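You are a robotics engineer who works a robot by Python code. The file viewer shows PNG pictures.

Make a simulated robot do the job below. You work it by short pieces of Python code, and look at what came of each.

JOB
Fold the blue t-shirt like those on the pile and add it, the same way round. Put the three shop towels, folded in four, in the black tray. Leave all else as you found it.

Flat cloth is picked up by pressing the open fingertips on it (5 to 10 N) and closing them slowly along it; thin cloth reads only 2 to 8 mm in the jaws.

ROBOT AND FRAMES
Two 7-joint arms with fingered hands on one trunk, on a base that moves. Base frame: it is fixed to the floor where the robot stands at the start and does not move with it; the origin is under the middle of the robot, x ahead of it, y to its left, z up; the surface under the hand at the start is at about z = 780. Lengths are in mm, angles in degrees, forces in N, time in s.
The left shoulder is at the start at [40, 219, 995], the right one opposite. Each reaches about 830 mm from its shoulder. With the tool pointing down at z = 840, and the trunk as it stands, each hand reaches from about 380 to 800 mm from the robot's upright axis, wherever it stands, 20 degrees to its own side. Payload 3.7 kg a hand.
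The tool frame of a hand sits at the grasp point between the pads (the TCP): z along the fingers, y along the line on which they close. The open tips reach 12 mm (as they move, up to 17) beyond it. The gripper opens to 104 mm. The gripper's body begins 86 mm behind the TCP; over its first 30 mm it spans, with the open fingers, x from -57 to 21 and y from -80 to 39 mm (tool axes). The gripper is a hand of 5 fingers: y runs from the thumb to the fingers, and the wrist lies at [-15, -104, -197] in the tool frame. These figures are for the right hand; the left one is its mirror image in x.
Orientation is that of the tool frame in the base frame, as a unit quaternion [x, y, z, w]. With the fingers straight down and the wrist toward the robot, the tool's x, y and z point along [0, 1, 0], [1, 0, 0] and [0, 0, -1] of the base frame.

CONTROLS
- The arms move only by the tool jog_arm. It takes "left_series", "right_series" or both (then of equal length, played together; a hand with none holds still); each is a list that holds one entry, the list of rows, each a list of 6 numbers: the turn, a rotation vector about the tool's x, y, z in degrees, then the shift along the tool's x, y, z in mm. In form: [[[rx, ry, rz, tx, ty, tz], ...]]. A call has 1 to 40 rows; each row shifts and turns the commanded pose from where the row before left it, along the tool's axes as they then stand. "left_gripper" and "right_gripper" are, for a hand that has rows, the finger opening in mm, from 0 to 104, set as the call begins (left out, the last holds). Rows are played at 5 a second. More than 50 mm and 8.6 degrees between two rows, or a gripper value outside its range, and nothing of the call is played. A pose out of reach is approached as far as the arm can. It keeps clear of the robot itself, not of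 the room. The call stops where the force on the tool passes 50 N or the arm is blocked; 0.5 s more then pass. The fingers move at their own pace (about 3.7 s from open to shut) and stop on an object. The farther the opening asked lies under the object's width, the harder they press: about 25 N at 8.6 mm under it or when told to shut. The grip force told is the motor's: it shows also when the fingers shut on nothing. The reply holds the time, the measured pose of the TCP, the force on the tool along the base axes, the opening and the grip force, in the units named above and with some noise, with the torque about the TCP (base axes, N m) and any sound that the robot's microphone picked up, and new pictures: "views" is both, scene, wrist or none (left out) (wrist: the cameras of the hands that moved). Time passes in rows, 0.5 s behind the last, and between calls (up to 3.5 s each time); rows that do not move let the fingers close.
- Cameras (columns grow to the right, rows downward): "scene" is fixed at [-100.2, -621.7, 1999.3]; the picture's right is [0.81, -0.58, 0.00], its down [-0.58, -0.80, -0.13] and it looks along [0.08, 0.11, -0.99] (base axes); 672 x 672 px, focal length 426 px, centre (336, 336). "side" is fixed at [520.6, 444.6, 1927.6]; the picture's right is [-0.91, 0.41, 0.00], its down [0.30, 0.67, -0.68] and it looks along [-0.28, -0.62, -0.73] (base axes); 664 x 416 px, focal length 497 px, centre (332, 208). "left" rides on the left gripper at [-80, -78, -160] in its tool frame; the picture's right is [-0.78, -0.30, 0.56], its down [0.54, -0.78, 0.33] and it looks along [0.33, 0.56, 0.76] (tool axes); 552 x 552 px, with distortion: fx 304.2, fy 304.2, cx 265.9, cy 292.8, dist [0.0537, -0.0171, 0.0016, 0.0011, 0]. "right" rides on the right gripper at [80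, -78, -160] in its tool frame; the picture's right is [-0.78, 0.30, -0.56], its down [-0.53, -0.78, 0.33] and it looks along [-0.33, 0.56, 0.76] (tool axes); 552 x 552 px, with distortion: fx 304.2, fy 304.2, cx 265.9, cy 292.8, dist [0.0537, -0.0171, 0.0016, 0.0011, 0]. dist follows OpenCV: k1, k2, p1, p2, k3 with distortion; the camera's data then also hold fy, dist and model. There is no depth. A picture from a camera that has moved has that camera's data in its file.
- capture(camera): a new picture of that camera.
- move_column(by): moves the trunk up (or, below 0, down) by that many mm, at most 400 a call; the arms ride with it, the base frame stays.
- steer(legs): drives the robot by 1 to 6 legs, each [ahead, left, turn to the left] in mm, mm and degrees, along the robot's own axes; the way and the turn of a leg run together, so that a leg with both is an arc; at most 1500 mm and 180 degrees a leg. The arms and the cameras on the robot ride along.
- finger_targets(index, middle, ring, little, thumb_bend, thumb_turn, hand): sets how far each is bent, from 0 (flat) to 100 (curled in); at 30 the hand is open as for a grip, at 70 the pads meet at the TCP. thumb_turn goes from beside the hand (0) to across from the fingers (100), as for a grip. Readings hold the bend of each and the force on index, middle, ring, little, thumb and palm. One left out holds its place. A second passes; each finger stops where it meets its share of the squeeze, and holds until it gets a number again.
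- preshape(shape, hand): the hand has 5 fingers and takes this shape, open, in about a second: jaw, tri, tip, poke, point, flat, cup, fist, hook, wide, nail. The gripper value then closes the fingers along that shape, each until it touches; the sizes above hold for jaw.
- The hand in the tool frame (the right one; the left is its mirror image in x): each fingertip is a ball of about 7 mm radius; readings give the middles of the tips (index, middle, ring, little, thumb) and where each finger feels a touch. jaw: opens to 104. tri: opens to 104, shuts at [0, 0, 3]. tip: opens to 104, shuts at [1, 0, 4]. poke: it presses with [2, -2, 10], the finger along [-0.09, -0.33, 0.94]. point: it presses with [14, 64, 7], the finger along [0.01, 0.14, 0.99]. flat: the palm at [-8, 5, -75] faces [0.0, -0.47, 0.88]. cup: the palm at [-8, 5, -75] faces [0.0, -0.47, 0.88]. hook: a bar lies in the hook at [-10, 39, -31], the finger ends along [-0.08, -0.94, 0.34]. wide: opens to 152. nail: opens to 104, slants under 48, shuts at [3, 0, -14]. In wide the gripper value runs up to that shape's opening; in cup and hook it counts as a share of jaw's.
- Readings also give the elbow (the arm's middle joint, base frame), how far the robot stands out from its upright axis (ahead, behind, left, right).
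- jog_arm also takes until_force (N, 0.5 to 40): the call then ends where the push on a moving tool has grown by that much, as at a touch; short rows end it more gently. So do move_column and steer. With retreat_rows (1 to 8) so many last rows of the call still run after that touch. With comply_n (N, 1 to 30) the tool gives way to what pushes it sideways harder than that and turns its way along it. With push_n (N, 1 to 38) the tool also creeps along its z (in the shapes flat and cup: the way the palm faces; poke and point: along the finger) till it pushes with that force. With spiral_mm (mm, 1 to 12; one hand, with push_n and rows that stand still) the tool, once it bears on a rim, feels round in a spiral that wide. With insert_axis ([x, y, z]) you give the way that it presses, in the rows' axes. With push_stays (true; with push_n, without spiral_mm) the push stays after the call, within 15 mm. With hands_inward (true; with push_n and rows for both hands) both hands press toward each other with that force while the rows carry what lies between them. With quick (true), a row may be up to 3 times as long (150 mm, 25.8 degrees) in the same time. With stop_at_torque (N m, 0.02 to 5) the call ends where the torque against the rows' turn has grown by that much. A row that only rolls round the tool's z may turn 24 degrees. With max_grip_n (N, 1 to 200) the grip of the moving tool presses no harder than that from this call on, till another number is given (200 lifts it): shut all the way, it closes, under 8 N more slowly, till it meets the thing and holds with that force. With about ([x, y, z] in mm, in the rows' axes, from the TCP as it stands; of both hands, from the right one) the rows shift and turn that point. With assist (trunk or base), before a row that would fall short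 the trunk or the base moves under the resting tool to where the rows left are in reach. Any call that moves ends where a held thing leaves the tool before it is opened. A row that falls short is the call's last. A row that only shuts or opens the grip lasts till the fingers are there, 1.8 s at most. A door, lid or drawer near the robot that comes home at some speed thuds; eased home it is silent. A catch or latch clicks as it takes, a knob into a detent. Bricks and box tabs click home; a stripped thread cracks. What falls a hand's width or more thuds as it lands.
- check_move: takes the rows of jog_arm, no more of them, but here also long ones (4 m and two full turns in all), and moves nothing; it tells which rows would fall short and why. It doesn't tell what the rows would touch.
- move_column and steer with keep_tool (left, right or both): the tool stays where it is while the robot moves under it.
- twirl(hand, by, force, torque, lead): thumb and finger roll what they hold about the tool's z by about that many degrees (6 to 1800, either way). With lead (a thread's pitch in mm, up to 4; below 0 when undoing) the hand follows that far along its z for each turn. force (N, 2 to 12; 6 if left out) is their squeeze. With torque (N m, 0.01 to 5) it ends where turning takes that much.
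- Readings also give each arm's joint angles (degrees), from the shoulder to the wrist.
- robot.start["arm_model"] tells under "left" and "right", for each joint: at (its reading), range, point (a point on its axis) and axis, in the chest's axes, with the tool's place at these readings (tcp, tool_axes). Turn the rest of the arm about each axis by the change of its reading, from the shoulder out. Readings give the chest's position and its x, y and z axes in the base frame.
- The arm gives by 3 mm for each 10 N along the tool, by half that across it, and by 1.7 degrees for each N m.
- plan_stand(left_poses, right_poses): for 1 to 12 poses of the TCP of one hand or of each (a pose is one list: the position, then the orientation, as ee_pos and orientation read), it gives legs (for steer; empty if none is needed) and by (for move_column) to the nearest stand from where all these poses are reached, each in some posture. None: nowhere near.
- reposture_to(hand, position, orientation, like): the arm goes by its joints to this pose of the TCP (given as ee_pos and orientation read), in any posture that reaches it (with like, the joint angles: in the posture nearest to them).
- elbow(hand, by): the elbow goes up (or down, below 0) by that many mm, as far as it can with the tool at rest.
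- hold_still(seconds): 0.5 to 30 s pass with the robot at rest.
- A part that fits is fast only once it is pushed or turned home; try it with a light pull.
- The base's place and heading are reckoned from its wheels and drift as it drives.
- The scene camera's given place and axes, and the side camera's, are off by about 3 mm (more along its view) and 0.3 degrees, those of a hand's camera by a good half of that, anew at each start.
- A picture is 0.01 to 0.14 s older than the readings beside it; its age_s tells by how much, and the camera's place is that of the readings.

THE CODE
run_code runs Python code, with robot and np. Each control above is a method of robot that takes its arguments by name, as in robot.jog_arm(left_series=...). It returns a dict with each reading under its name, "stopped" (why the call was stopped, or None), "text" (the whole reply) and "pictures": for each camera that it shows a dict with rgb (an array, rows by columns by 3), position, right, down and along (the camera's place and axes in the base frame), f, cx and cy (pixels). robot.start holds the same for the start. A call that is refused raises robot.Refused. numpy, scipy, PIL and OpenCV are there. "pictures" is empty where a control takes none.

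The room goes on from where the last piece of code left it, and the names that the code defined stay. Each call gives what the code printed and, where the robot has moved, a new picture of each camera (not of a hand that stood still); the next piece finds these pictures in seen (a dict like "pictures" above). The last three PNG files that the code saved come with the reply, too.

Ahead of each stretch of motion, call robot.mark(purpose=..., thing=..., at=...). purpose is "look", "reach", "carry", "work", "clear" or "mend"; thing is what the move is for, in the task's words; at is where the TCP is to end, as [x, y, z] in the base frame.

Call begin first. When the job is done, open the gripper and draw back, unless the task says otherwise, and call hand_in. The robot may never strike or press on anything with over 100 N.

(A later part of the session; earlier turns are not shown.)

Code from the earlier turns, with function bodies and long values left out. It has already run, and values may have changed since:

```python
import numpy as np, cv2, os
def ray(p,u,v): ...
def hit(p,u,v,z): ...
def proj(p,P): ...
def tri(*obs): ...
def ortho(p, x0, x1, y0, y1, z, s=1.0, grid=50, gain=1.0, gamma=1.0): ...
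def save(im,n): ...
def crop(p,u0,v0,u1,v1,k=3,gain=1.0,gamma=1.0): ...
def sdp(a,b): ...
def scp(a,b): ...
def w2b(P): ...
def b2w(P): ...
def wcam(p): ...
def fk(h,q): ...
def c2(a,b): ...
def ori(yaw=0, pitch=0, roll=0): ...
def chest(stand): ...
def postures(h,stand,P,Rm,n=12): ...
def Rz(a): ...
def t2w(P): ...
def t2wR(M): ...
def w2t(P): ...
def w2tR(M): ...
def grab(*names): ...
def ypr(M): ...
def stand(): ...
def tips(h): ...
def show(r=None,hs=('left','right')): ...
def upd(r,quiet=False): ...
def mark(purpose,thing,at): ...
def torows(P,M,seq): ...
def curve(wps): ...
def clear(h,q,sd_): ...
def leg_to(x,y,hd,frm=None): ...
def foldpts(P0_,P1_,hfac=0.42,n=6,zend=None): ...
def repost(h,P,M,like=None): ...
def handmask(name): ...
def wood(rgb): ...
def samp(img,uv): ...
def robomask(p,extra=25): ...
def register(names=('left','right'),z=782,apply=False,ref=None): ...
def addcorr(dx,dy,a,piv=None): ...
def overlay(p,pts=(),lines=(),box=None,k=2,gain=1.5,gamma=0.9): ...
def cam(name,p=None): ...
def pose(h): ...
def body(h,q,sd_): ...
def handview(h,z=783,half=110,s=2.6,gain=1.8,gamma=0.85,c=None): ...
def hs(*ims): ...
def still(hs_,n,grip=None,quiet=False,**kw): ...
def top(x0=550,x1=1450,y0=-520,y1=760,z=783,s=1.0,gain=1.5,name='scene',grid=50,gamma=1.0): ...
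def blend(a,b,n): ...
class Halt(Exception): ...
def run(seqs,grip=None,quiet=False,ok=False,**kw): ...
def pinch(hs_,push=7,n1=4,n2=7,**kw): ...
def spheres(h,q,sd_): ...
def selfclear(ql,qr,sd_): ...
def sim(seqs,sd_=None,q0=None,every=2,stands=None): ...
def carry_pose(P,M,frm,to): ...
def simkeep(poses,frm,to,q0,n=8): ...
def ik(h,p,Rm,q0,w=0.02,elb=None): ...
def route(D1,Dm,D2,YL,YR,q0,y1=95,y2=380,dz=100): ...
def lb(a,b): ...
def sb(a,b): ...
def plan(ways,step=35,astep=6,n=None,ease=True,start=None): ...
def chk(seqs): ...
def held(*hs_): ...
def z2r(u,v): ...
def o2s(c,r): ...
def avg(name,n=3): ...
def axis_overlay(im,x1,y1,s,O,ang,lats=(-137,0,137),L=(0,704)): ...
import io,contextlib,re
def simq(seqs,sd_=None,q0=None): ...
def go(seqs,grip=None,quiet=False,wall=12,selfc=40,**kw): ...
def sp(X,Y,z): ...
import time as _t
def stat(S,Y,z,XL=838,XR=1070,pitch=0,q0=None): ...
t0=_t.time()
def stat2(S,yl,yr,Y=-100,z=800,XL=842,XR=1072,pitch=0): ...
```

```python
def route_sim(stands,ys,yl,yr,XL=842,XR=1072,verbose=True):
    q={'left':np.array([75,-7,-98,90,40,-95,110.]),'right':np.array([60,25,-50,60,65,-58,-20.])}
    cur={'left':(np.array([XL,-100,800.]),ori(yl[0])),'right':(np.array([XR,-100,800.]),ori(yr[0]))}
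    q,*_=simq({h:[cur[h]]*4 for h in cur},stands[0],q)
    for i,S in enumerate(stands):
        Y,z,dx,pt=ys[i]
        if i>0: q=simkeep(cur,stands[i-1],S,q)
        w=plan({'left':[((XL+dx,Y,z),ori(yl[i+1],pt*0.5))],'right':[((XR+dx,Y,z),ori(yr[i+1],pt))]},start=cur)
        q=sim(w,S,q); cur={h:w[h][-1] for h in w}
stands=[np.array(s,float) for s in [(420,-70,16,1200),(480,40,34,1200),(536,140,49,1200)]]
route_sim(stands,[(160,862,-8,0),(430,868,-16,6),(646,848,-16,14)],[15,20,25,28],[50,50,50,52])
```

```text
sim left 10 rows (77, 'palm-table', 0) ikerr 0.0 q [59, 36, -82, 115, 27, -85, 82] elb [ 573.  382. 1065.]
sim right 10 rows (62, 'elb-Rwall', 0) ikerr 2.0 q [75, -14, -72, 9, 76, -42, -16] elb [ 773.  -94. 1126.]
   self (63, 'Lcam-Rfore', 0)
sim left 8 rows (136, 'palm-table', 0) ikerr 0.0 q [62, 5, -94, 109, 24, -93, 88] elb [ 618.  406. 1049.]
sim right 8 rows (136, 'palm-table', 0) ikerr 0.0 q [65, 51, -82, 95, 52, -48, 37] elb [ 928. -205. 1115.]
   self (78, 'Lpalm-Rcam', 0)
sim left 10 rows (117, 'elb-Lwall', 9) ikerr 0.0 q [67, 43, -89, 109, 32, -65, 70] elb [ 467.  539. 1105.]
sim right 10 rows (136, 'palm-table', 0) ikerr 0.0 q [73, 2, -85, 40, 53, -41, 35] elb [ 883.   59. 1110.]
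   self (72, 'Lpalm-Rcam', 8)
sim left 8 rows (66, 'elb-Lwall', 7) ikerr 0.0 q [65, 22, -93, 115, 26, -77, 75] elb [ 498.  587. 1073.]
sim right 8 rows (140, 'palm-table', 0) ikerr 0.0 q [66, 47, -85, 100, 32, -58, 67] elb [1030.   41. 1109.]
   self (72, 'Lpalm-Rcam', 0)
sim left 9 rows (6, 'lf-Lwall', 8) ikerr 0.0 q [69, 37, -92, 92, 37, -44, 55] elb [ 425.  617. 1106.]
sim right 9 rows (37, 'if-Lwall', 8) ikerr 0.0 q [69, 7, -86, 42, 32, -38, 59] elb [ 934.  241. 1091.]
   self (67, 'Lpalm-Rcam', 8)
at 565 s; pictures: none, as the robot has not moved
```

```python
mark('reach','blue t-shirt',(842,-105,803))
upd(robot.move_column(by=77),quiet=True)
l1=leg_to(446,55,-18); l2=leg_to(420,-70,16,frm=np.array([446,55,-18,1200.]))
print(l1,l2)
upd(robot.steer(legs=[l1,l2]))
ps=avg('scene')
save(ortho(ps,700,1200,-480,100,800,s=1.8,grid=50,gain=2.1),'a')
grab('left','right'); register()
```

```text
[2.956976839813488, -9.613593205237224, 29.270000000000003] [-24.167527473442007, -127.2942331562622, 34.0]
t 570.5 stand [ 414.3  -78.9   14.9 1202.9] out [750.0, 310.0, 430.0, 370.0] 
left [1027.4  300.9  981.9] ypr [11.9 -0.2 -0.1] F [ 0.1 -0.2  0.4] w 44.4 g 0.0 ff [0.0, 0.0, 0.1, 0.0, 0.0, 0.0] elb [ 636.  358. 1199.] q [89, 31, -93, 63, 70, -55, 37]
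right [950.   93.4 981.9] ypr [47.2 -0.1 -0.2] F [-0.7 -0.  -0.6] w 44.0 g 0.0 ff [0.0, 0.0, 0.1, 0.1, 0.0, 0.1] elb [ 829. -281. 1208.] q [91, 19, -96, 87, 66, -56, 44]
left dx,dy,deg [-1.18  5.18 -0.68] cost 0.1729 -> 0.1284 shift at hand [ 3.3 -2.1  0. ]
right dx,dy,deg [-11.5   46.91  -3.24] cost 0.3103 -> 0.0697 shift at hand [-2.6 16.3 -0. ]
both dx,dy,deg [-9.8  24.24 -2.16] cost 0.4833 -> 0.2683 shift at hand [0.2 2.4 0. ]
at 570 s; pictures: scene, right, left, side, a.png
```

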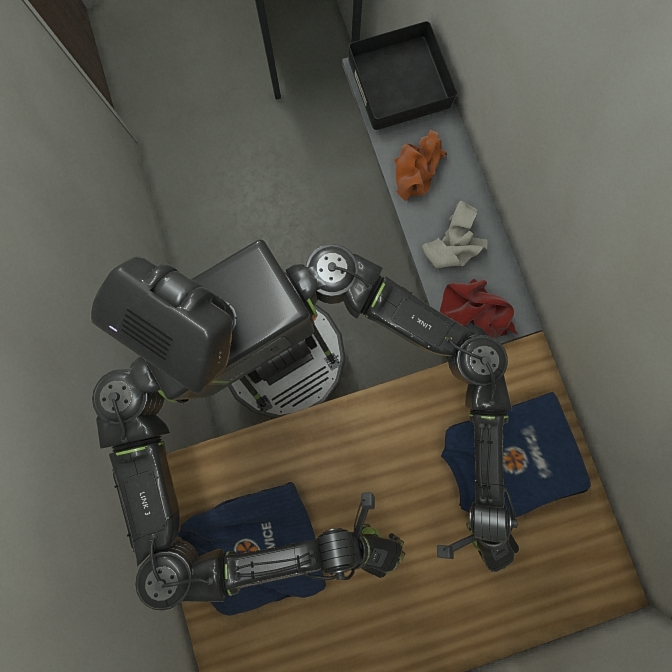

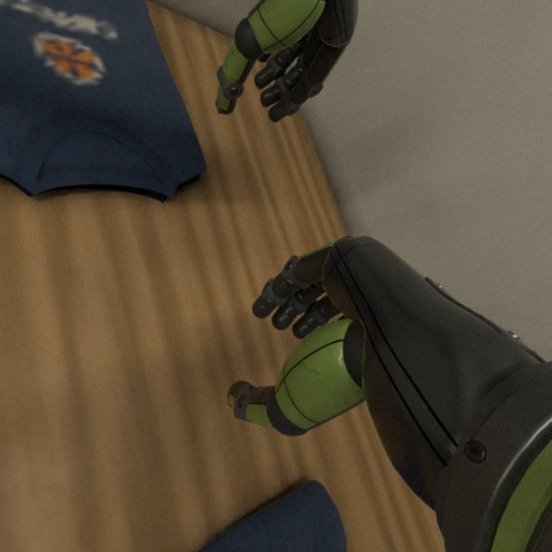

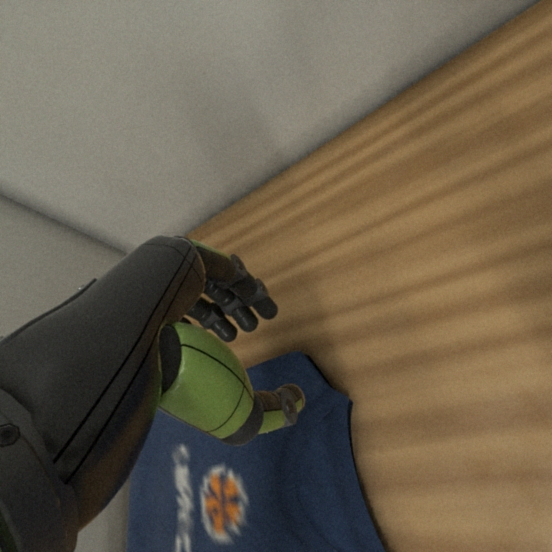

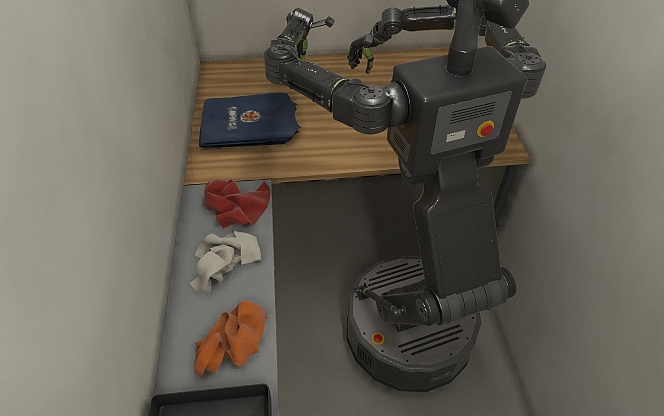

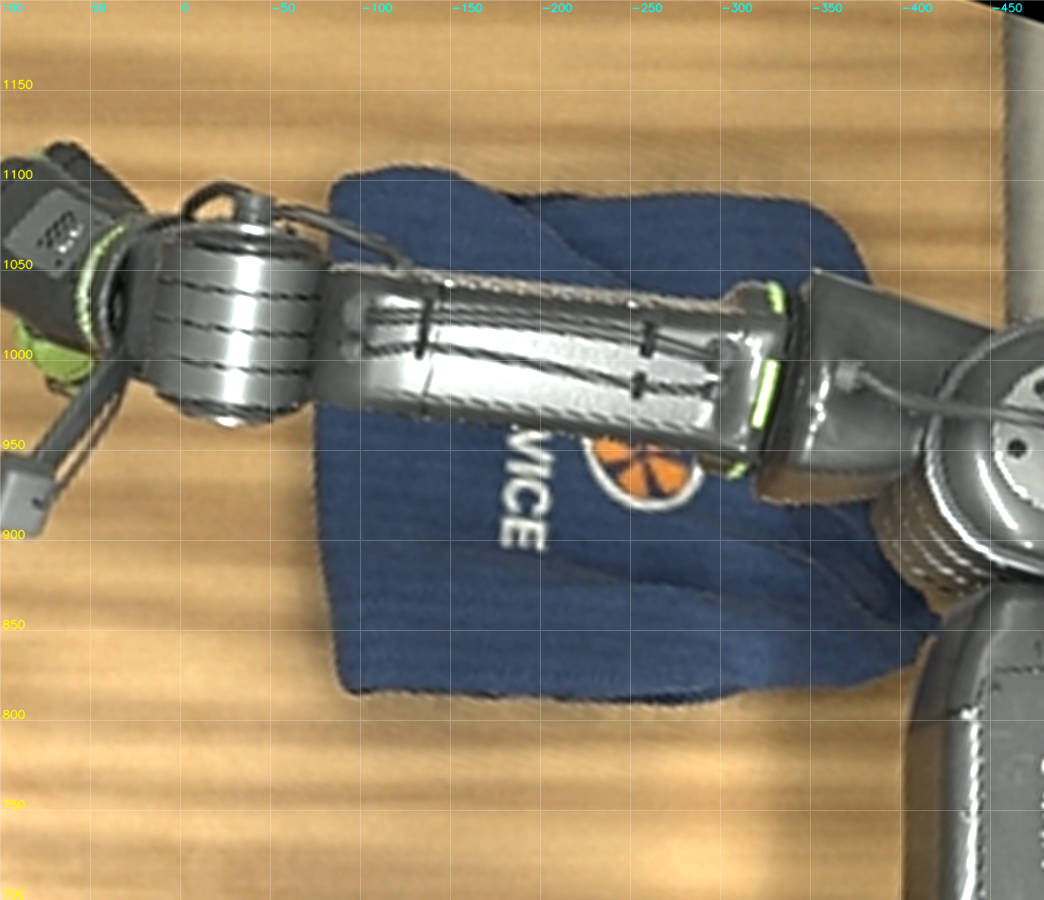

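```python
Ml,Mr=ori(15),ori(50)
a=plan({'left':[((880,120,930),ori(14)),((838,-108,860),Ml)],'right':[((1050,10,935),Mr),((1074,-100,860),Mr)]})
q,t,c_,s_,e=simq(a); print(t)
```

```text
sim left 17 rows (134, 'palm-table', 16) ikerr 0.0 q [66, -6, -95, 91, 30, -94, 98] elb [ 686.  166. 1075.]
sim right 17 rows (40, 'elb-Rwall', 16) ikerr 0.0 q [74, 35, -91, 64, 88, -39, -8] elb [ 803. -373. 1132.]
   self (23, 'Lcam-Rcam', 4)
at 570 s; pictures: none, as the robot has not moved
```

```python
a=plan({'left':[((935,290,965),ori(12)),((838,80,915),ori(14)),((838,-108,860),Ml)],'right':[((1030,20,950),Mr),((1072,-80,900),Mr),((1074,-100,860),Mr)]})
go(a,grip={'left':46,'right':46})
grab('left','right')
save(hs(handview('left',z=800,half=90,s=3.1,gain=2.2),handview('right',z=800,half=90,s=3.1,gain=2.2)),'a')
```

```text
sim left 19 rows (134, 'palm-table', 18) ikerr 0.0 q [66, -6, -95, 91, 30, -94, 98] elb [ 686.  166. 1075.]
sim right 19 rows (39, 'elb-Rwall', 16) ikerr 0.0 q [75, 35, -91, 64, 88, -39, -8] elb [ 803. -373. 1132.]
   self (81, 'Lpalm-Rcam', 18)
t 575.3 stand [ 414.3  -78.9   14.9 1203.1] out [700.0, 310.0, 280.0, 460.0] 
left [ 838.2 -107.4  858.2] ypr [14.9 -0.   0.1] F [ 0.4 -0.4  0.2] w 46.6 g 0.0 ff [0.0, 0.0, 0.0, 0.0, 0.0, 0.1] elb [ 687.  167. 1071.] q [65, -6, -95, 92, 28, -95, 98]
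right [1073.  -100.7  860. ] ypr [49.8  0.   0.1] F [-0.6 -0.1 -0.7] w 45.1 g 0.0 ff [0.0, 0.1, 0.1, 0.1, 0.0, 0.1] elb [ 805. -379. 1136.] q [76, 36, -92, 67, 86, -38, -5]
at 575 s; pictures: scene, right, left, side, a.png
```

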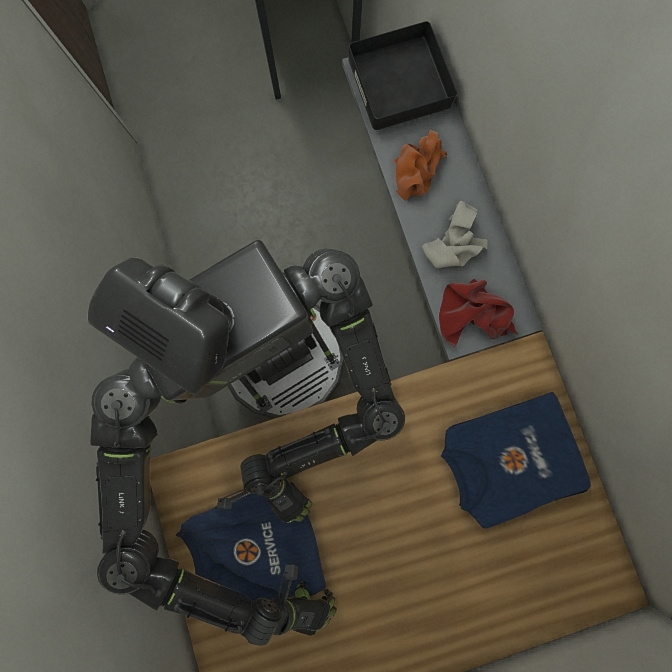

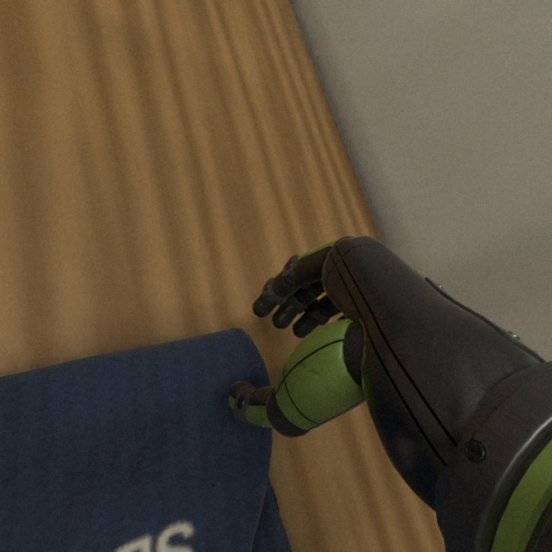

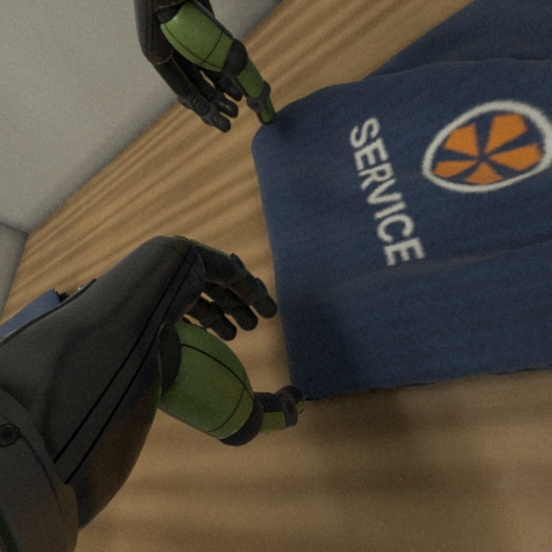

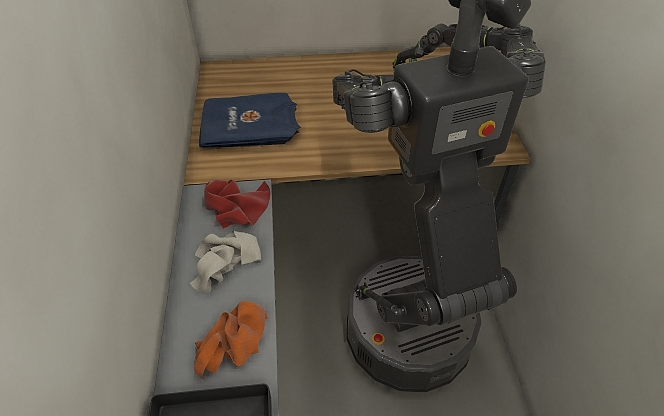

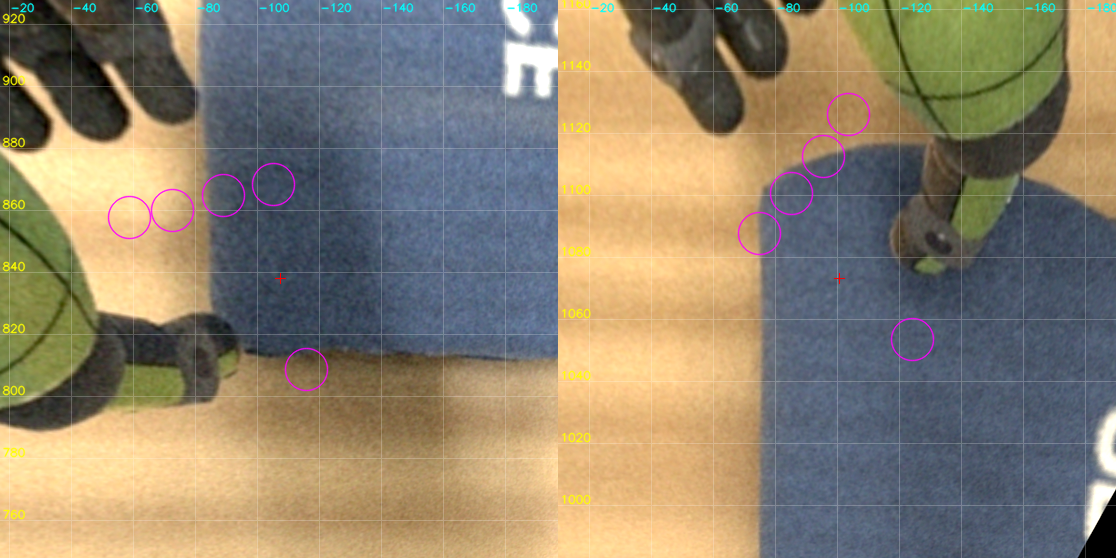

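```python
go(plan({'left':[((835,-115,808),Ml)],'right':[((1077,-96,810),Mr)]},step=16),quiet=True)
pinch(['left','right'],push=7,n2=9)
print(held('left','right'))
mark('carry','blue t-shirt',(820,630,848))
go(plan({'left':[((834,-90,845),Ml),((833,-20,862),Ml)],'right':[((1072,-72,845),Mr),((1070,-3,862),Mr)]},step=16))
print(held('left'),held('right'))
save(top(700,1200,-480,200,z=800,s=1.5,gain=2.1),'a')
```

```text
t 583.7 stand [ 414.3  -78.9   14.9 1203.8] out [690.0, 310.0, 280.0, 430.0] 
left [ 835.5 -114.9  800.7] ypr [14.9  0.3  0.1] F [1.3 0.9 7. ] w 1.9 g 25.2 ff [0.1, 0.0, 0.0, 0.1, 0.0, 0.0] elb [ 658.  154. 1022.] q [54, -7, -94, 85, 18, -91, 95]
right [1076.8  -96.3  798.2] ypr [50.3 -0.2  0.1] F [-3.8 -2.6  7.2] w 0.0 g 25.4 ff [0.0, 0.0, 0.0, 0.1, 0.0, 0.0] elb [ 803. -350. 1100.] q [68, 30, -90, 55, 90, -34, -15]
True
sim left 10 rows (82, 'palm-table', 0) ikerr 0.0 q [66, 9, -94, 104, 29, -92, 96] elb [ 667.  251. 1076.]
sim right 10 rows (60, 'elb-Rwall', 2) ikerr 0.0 q [76, 21, -93, 55, 84, -39, 0] elb [ 817. -296. 1131.]
   self (81, 'Lpalm-Rcam', 8)
t 586.9 stand [ 414.3  -78.9   14.9 1202.4] out [710.0, 310.0, 310.0, 390.0] 
left [832.7 -20.4 859.5] ypr [15.3 -0.1 -0.3] F [ 1.  -0.3  0.1] w 1.1 g 25.0 ff [0.0, 0.0, 0.0, 0.1, 0.1, 0.1] elb [ 654.  248. 1044.] q [60, 10, -88, 106, 23, -96, 91]
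right [1069.9   -1.8  859. ] ypr [49.9  0.1 -0. ] F [-1.4 -0.5 -0.8] w 0.0 g 24.9 ff [0.1, 0.0, 0.1, 0.0, 0.0, 0.0] elb [ 820. -301. 1131.] q [76, 22, -94, 58, 82, -39, 3]
True True
at 587 s; pictures: scene, right, left, side, a.png
```

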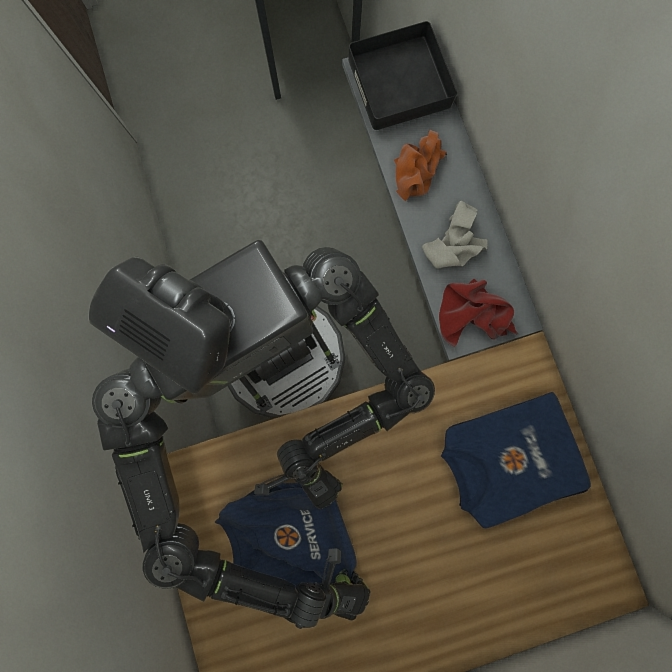

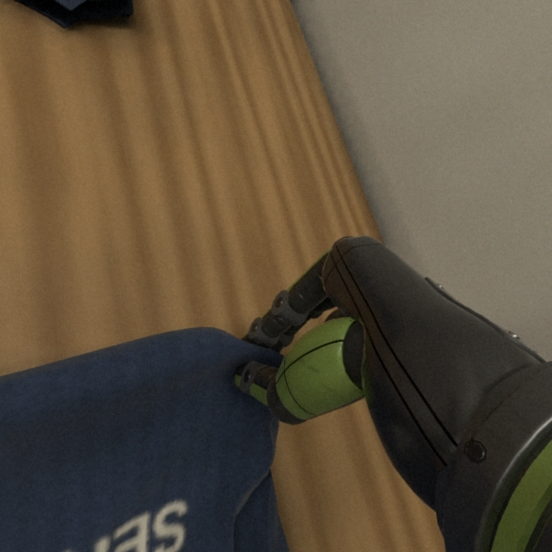

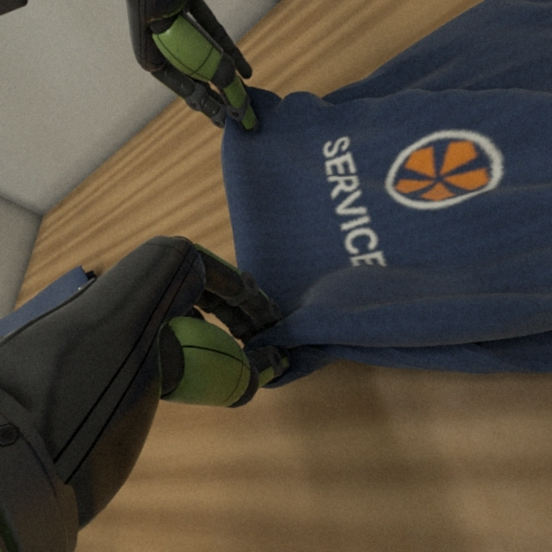

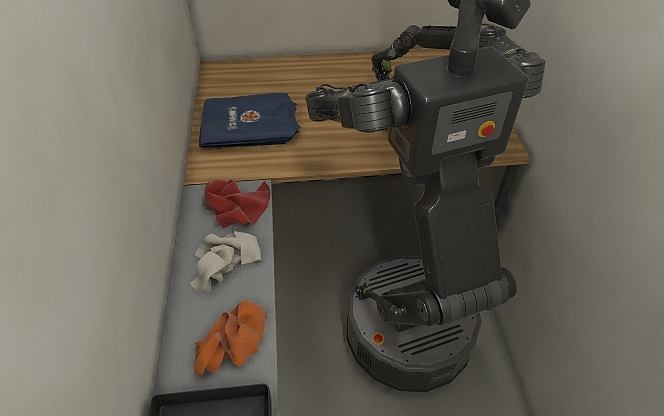

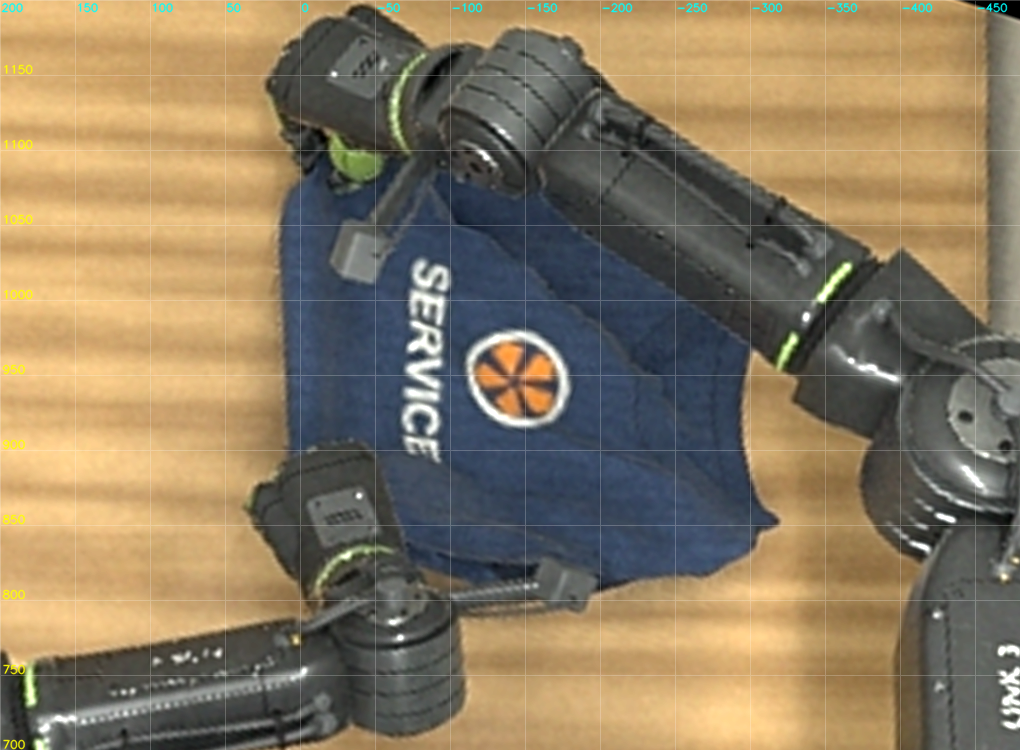

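```python
show()
```

```text
t 586.9 stand [ 414.3  -78.9   14.9 1202.4] out [710.0, 310.0, 310.0, 390.0] 
left [832.7 -20.4 859.5] ypr [15.3 -0.1 -0.3] F [ 1.  -0.3  0.1] w 1.1 g 25.0 ff [0.0, 0.0, 0.0, 0.1, 0.1, 0.1] elb [ 654.  248. 1044.] q [60, 10, -88, 106, 23, -96, 91]
right [1069.9   -1.8  859. ] ypr [49.9  0.1 -0. ] F [-1.4 -0.5 -0.8] w 0.0 g 24.9 ff [0.1, 0.0, 0.1, 0.0, 0.0, 0.0] elb [ 820. -301. 1131.] q [76, 22, -94, 58, 82, -39, 3]
at 587 s; pictures: none, as the robot has not moved
```

```python
save(top(600,1450,-480,740,783,0.9),'a')
p=grab('side')[0]; save(p['rgb'],'b')
```

```text
at 587 s; pictures: a.png, b.png
```

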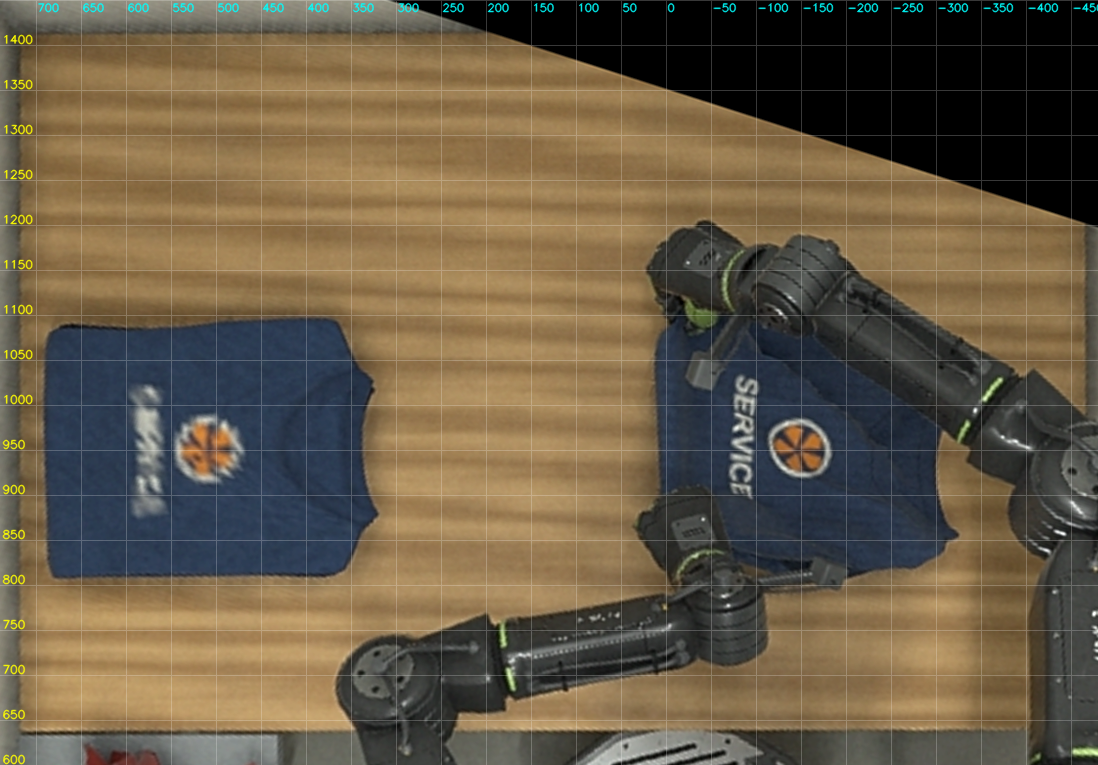

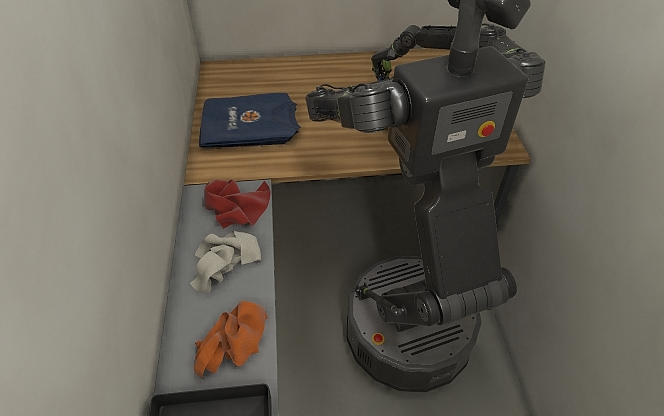

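```python
L1=(np.array([826,132,864.]),ori(18,0,0)); R1=(np.array([1059,150,864.]),ori(50,4,0))
s1=plan({'left':[L1],'right':[R1]},step=22)
q=sim(s1)
S2=np.array([480,40,34,stand()[3]]);S3=np.array([536,140,49,stand()[3]])
q=simkeep({'left':L1,'right':R1},stand(),S2,q)
L2=(np.array([823,412,868.]),ori(25,0,0)); R2=(np.array([1056,430,868.]),ori(50,6,0))
s2=plan({'left':[L2],'right':[R2]},step=22,start={'left':L1,'right':R1})
q=sim(s2,S2,q)
q=simkeep({'left':L2,'right':R2},S2,S3,q)
for yl in (30,35,40,45):
    L3=(np.array([823,632,850.]),ori(yl,0,0)); R3=(np.array([1056,650,850.]),ori(50,14,0))
    s3=plan({'left':[L3],'right':[R3]},step=22,start={'left':L2,'right':R2})
    print(yl); sim(s3,S3,q)
```

```text
sim left 9 rows (134, 'palm-table', 0) ikerr 0.0 q [64, 36, -89, 116, 28, -84, 87] elb [ 588.  370. 1086.]
sim right 9 rows (124, 'elb-Rwall', 0) ikerr 0.1 q [75, -8, -89, 22, 86, -36, -7] elb [ 782. -138. 1122.]
   self (70, 'Lpalm-Rcam', 8)
sim left 8 rows (138, 'palm-table', 0) ikerr 0.0 q [62, 1, -96, 109, 25, -94, 90] elb [ 630.  389. 1054.]
sim right 8 rows (137, 'palm-table', 0) ikerr 0.0 q [72, 55, -94, 99, 46, -41, 48] elb [ 928. -220. 1141.]
   self (70, 'Lpalm-Rcam', 0)
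sim left 16 rows (121, 'elb-Lwall', 15) ikerr 0.0 q [68, 40, -89, 109, 35, -67, 71] elb [ 479.  535. 1108.]
sim right 16 rows (137, 'palm-table', 0) ikerr 0.0 q [74, 2, -90, 40, 56, -40, 36] elb [ 884.   60. 1118.]
   self (67, 'Lpalm-Rcam', 14)
sim left 8 rows (72, 'elb-Lwall', 7) ikerr 0.0 q [66, 19, -94, 115, 29, -79, 76] elb [ 512.  582. 1077.]
sim right 8 rows (140, 'palm-table', 0) ikerr 0.0 q [69, 47, -90, 99, 32, -56, 70] elb [1033.   45. 1123.]
   self (67, 'Lpalm-Rcam', 0)
30
sim left 13 rows (17, 'lf-Lwall', 12) ikerr 0.0 q [70, 34, -91, 91, 45, -52, 52] elb [ 441.  616. 1111.]
sim right 13 rows (33, 'if-Lwall', 12) ikerr 0.0 q [71, 5, -89, 39, 33, -39, 62] elb [ 928.  249. 1098.]
   self (54, 'Lpalm-Rcam', 12)
35
sim left 13 rows (17, 'lf-Lwall', 12) ikerr 0.0 q [70, 34, -90, 91, 41, -56, 58] elb [ 445.  614. 1107.]
sim right 13 rows (33, 'if-Lwall', 12) ikerr 0.0 q [71, 5, -89, 39, 33, -39, 62] elb [ 928.  249. 1098.]
   self (54, 'Lpalm-Rcam', 12)
40
sim left 13 rows (17, 'lf-Lwall', 12) ikerr 0.0 q [69, 33, -89, 92, 39, -60, 63] elb [ 449.  612. 1103.]
sim right 13 rows (33, 'if-Lwall', 12) ikerr 0.0 q [71, 5, -89, 39, 33, -39, 62] elb [ 928.  249. 1098.]
   self (55, 'Lpalm-Rcam', 12)
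45
sim left 13 rows (17, 'lf-Lwall', 12) ikerr 0.0 q [68, 31, -88, 92, 37, -64, 68] elb [ 455.  610. 1099.]
sim right 13 rows (33, 'if-Lwall', 12) ikerr 0.0 q [71, 5, -89, 39, 33, -39, 62] elb [ 928.  249. 1098.]
   self (55, 'Lpalm-Rcam', 12)
at 587 s; pictures: none, as the robot has not moved
```

```python
mark('carry','blue t-shirt',[940,640,850])
go(s1,quiet=True)
assert held('left','right')
upd(robot.steer(legs=[leg_to(*S2[:3])],keep_tool='both'))
save(top(600,1450,-480,740,783,0.9),'a')
```

```text
t 593.6 stand [ 483.4   46.4   33.8 1202.2] out [580.0, 320.0, 270.0, 540.0] 
left [828.3 135.4 863.9] ypr [17.9 -0.6  0.2] F [1.1 0.1 0.3] w 1.1 g 25.3 ff [0.0, 0.1, 0.0, 0.0, 0.1, 0.0] elb [ 627.  391. 1037.] q [59, 1, -93, 110, 22, -97, 87]
right [1059.9  151.5  863.8] ypr [50.3  4.3  0. ] F [-0.9 -0.1 -0.6] w 0.0 g 25.1 ff [0.0, 0.1, 0.0, 0.0, 0.0, 0.1] elb [ 934. -218. 1152.] q [76, 56, -99, 101, 44, -40, 52]
at 594 s; pictures: scene, right, left, side, a.png
```

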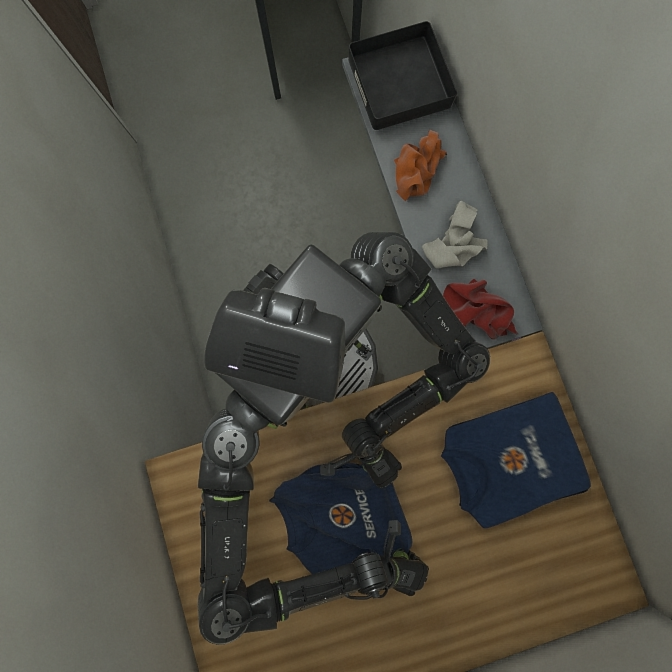

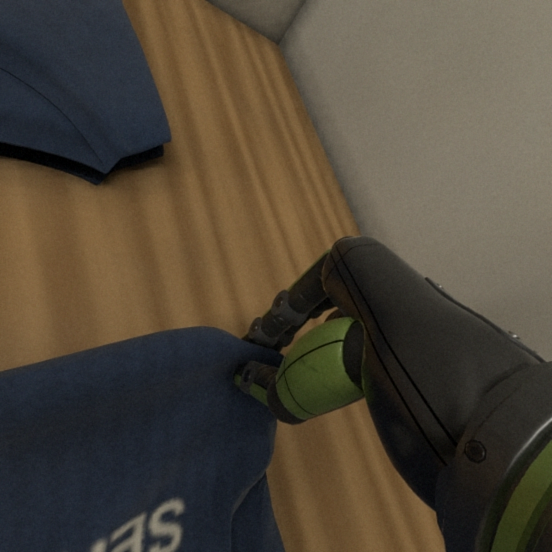

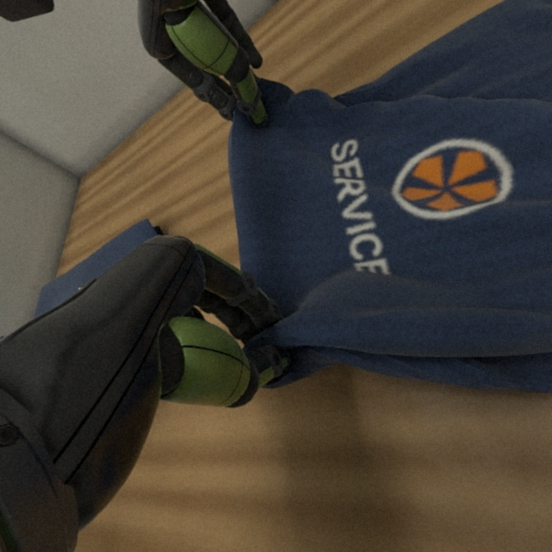

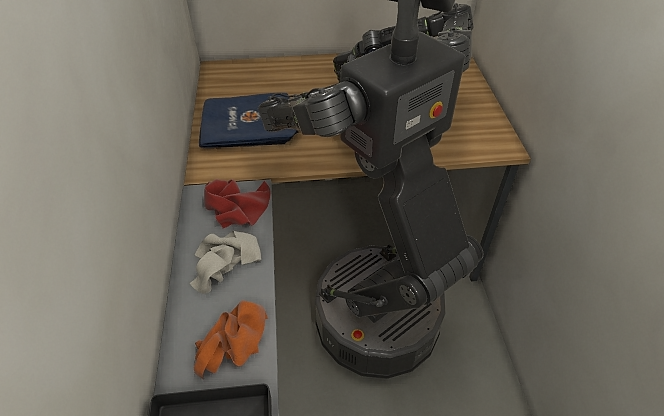

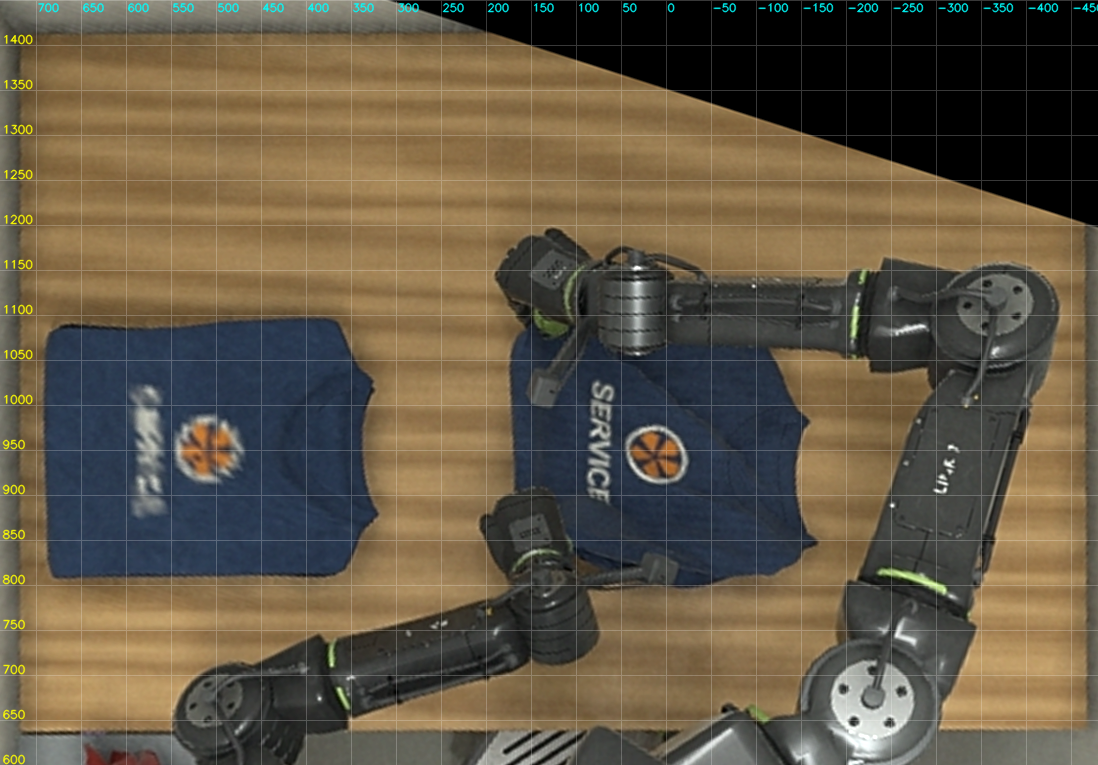

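```python
L2=(np.array([827,412,870.]),ori(25,0,0)); R2=(np.array([1059,428,870.]),ori(50,6,0))
s2=plan({'left':[L2],'right':[R2]},step=22)
go(s2,quiet=True)
assert held('left','right')
show()
save(top(600,1450,-480,740,800,0.9),'a')
q=simkeep({'left':L2,'right':R2},stand(),S3,None)
```

```text
t 598.2 stand [ 483.4   46.3   33.8 1202.2] out [740.0, 310.0, 480.0, 290.0] 
left [826.3 413.1 869.6] ypr [24.7  0.3 -0.1] F [ 1.4 -0.2 -0.1] w 0.7 g 24.9 ff [0.0, 0.0, 0.0, 0.0, 0.0, 0.0] elb [ 479.  538. 1095.] q [64, 41, -85, 112, 33, -70, 69]
right [1060.1  430.5  869.5] ypr [49.8  6.1 -0.1] F [-1.1 -1.  -0.9] w 0.0 g 24.7 ff [0.0, 0.0, 0.0, 0.0, 0.0, 0.0] elb [ 898.   54. 1124.] q [76, 5, -93, 45, 56, -40, 40]
sim left 8 rows (76, 'elb-Lwall', 7) ikerr 0.0 q [63, 19, -90, 114, 28, -81, 73] elb [ 511.  577. 1064.]
sim right 8 rows (142, 'palm-table', 0) ikerr 0.0 q [72, 48, -93, 100, 33, -55, 71] elb [1035.   45. 1132.]
   self (67, 'Lpalm-Rcam', 0)
at 598 s; pictures: scene, right, left, side, a.png
```

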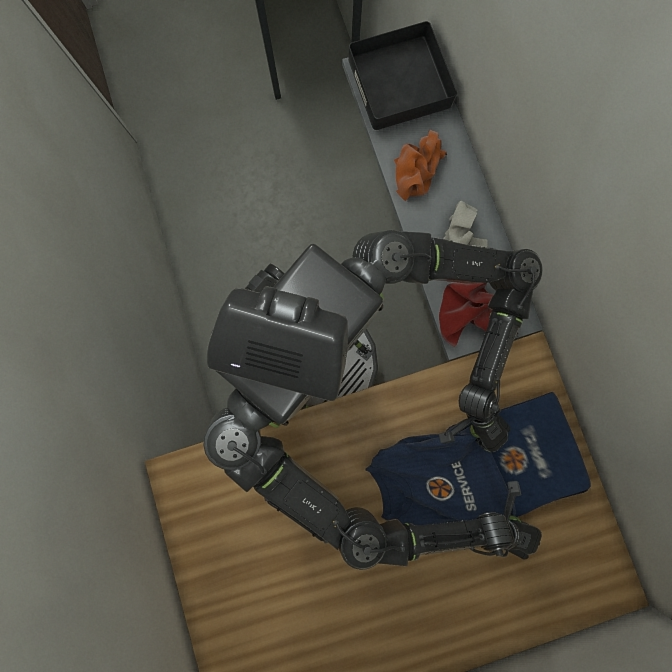

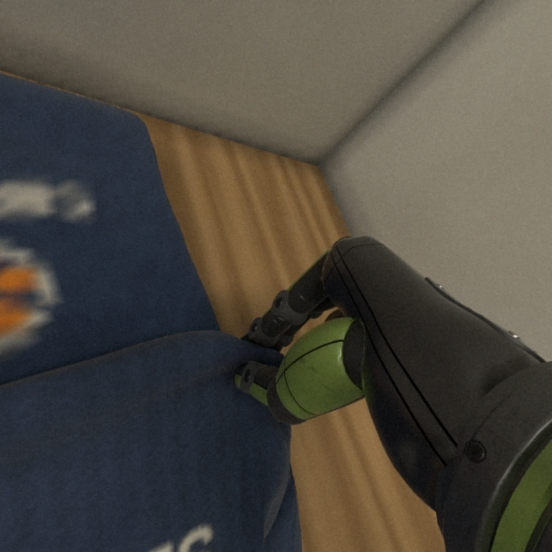

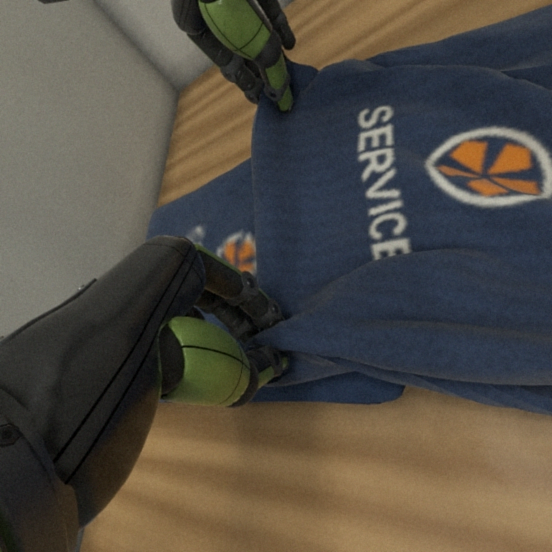

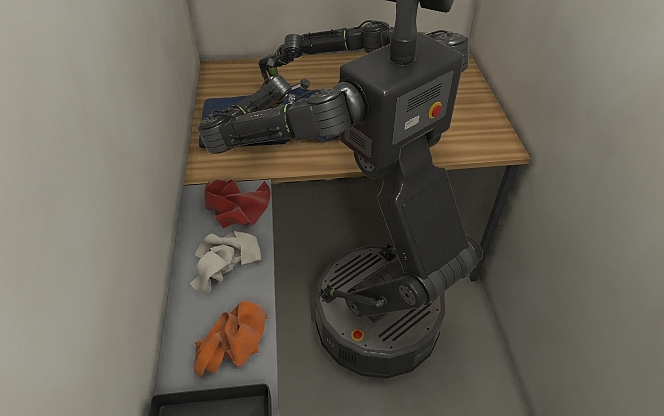

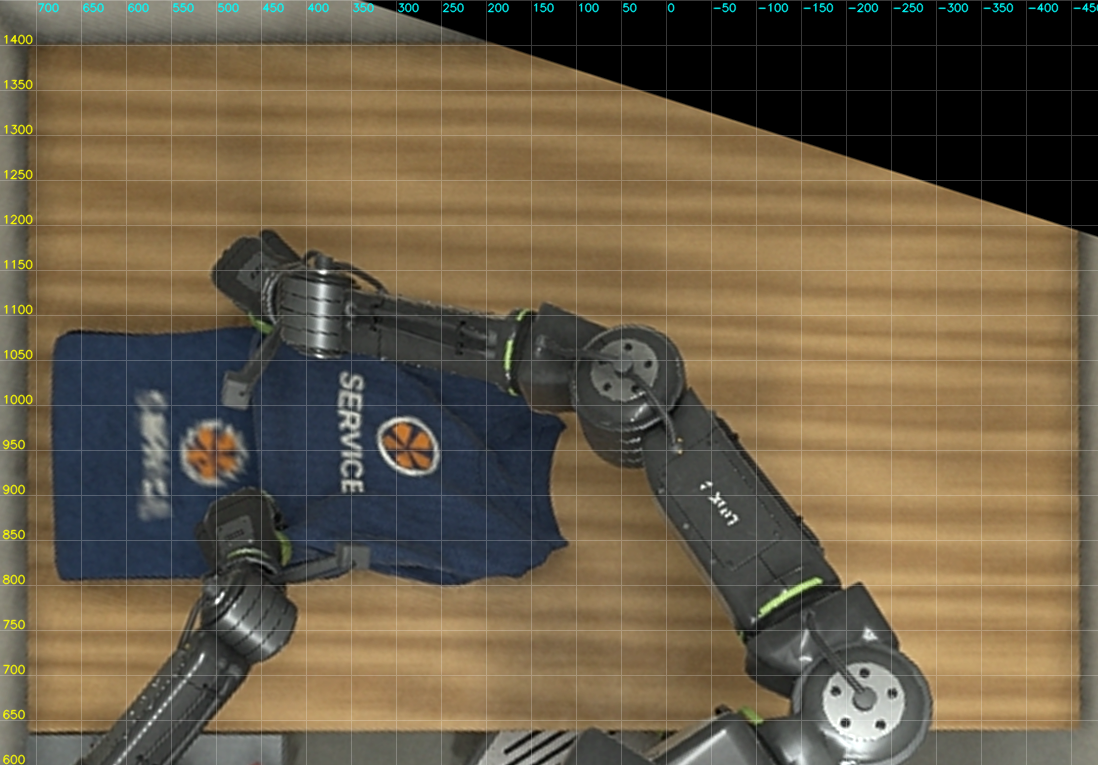

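```python
upd(robot.steer(legs=[leg_to(*S3[:3])],keep_tool='both'),True)
L3=(np.array([826,580,866.]),ori(33,0,0)); R3=(np.array([1058,596,866.]),ori(50,12,0))
s3=plan({'left':[L3],'right':[R3]},step=18)
go(s3)
assert held('left','right')
save(top(700,1200,200,740,818,1.6),'a')
save(hs([handview('left',818,150,1.8),handview('right',818,150,1.8)]),'b')
```

```text
sim left 12 rows (48, 'elb-Lwall', 11) ikerr 0.0 q [66, 32, -85, 99, 38, -64, 59] elb [ 449.  605. 1092.]
sim right 12 rows (86, 'if-Lwall', 11) ikerr 0.0 q [74, 19, -94, 62, 33, -46, 70] elb [ 981.  196. 1118.]
   self (57, 'Lpalm-Rcam', 10)
t 603.8 stand [ 535.7  137.7   49.3 1202.5] out [720.0, 310.0, 440.0, 380.0] 
left [825.4 581.  866.7] ypr [32.9  0.1  0.2] F [ 1.2 -0.4  0.3] w 0.7 g 25.0 ff [0.0, 0.1, 0.0, 0.1, 0.0, 0.0] elb [ 447.  607. 1092.] q [66, 33, -85, 101, 37, -65, 60]
right [1056.4  596.5  866.9] ypr [49.9 12.   0.2] F [-1.4 -0.9 -0.9] w 0.0 g 25.0 ff [0.1, 0.0, 0.0, 0.1, 0.1, 0.0] elb [ 986.  192. 1116.] q [74, 20, -93, 65, 32, -48, 71]
Traceback (most recent call last):
  File "code168", line 7, in <module>
    save(hs([handview('left',818,150,1.8),handview('right',818,150,1.8)]),'b')
         ~~^^^^^^^^^^^^^^^^^^^^^^^^^^^^^^^^^^^^^^^^^^^^^^^^^^^^^^^^^^^^^^
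  File "code17", line 10, in hs
    H=max(i.shape[0] for i in ims);return np.hstack([np.pad(i,((0,H-i.shape[0]),(0,0),(0,0))) for i in ims])
  File "code17", line 10, in <genexpr>
    H=max(i.shape[0] for i in ims);return np.hstack([np.pad(i,((0,H-i.shape[0]),(0,0),(0,0))) for i in ims])
          ^^^^^^^
AttributeError: 'list' object has no attribute 'shape'
at 604 s; pictures: scene, right, left, side, a.png
```

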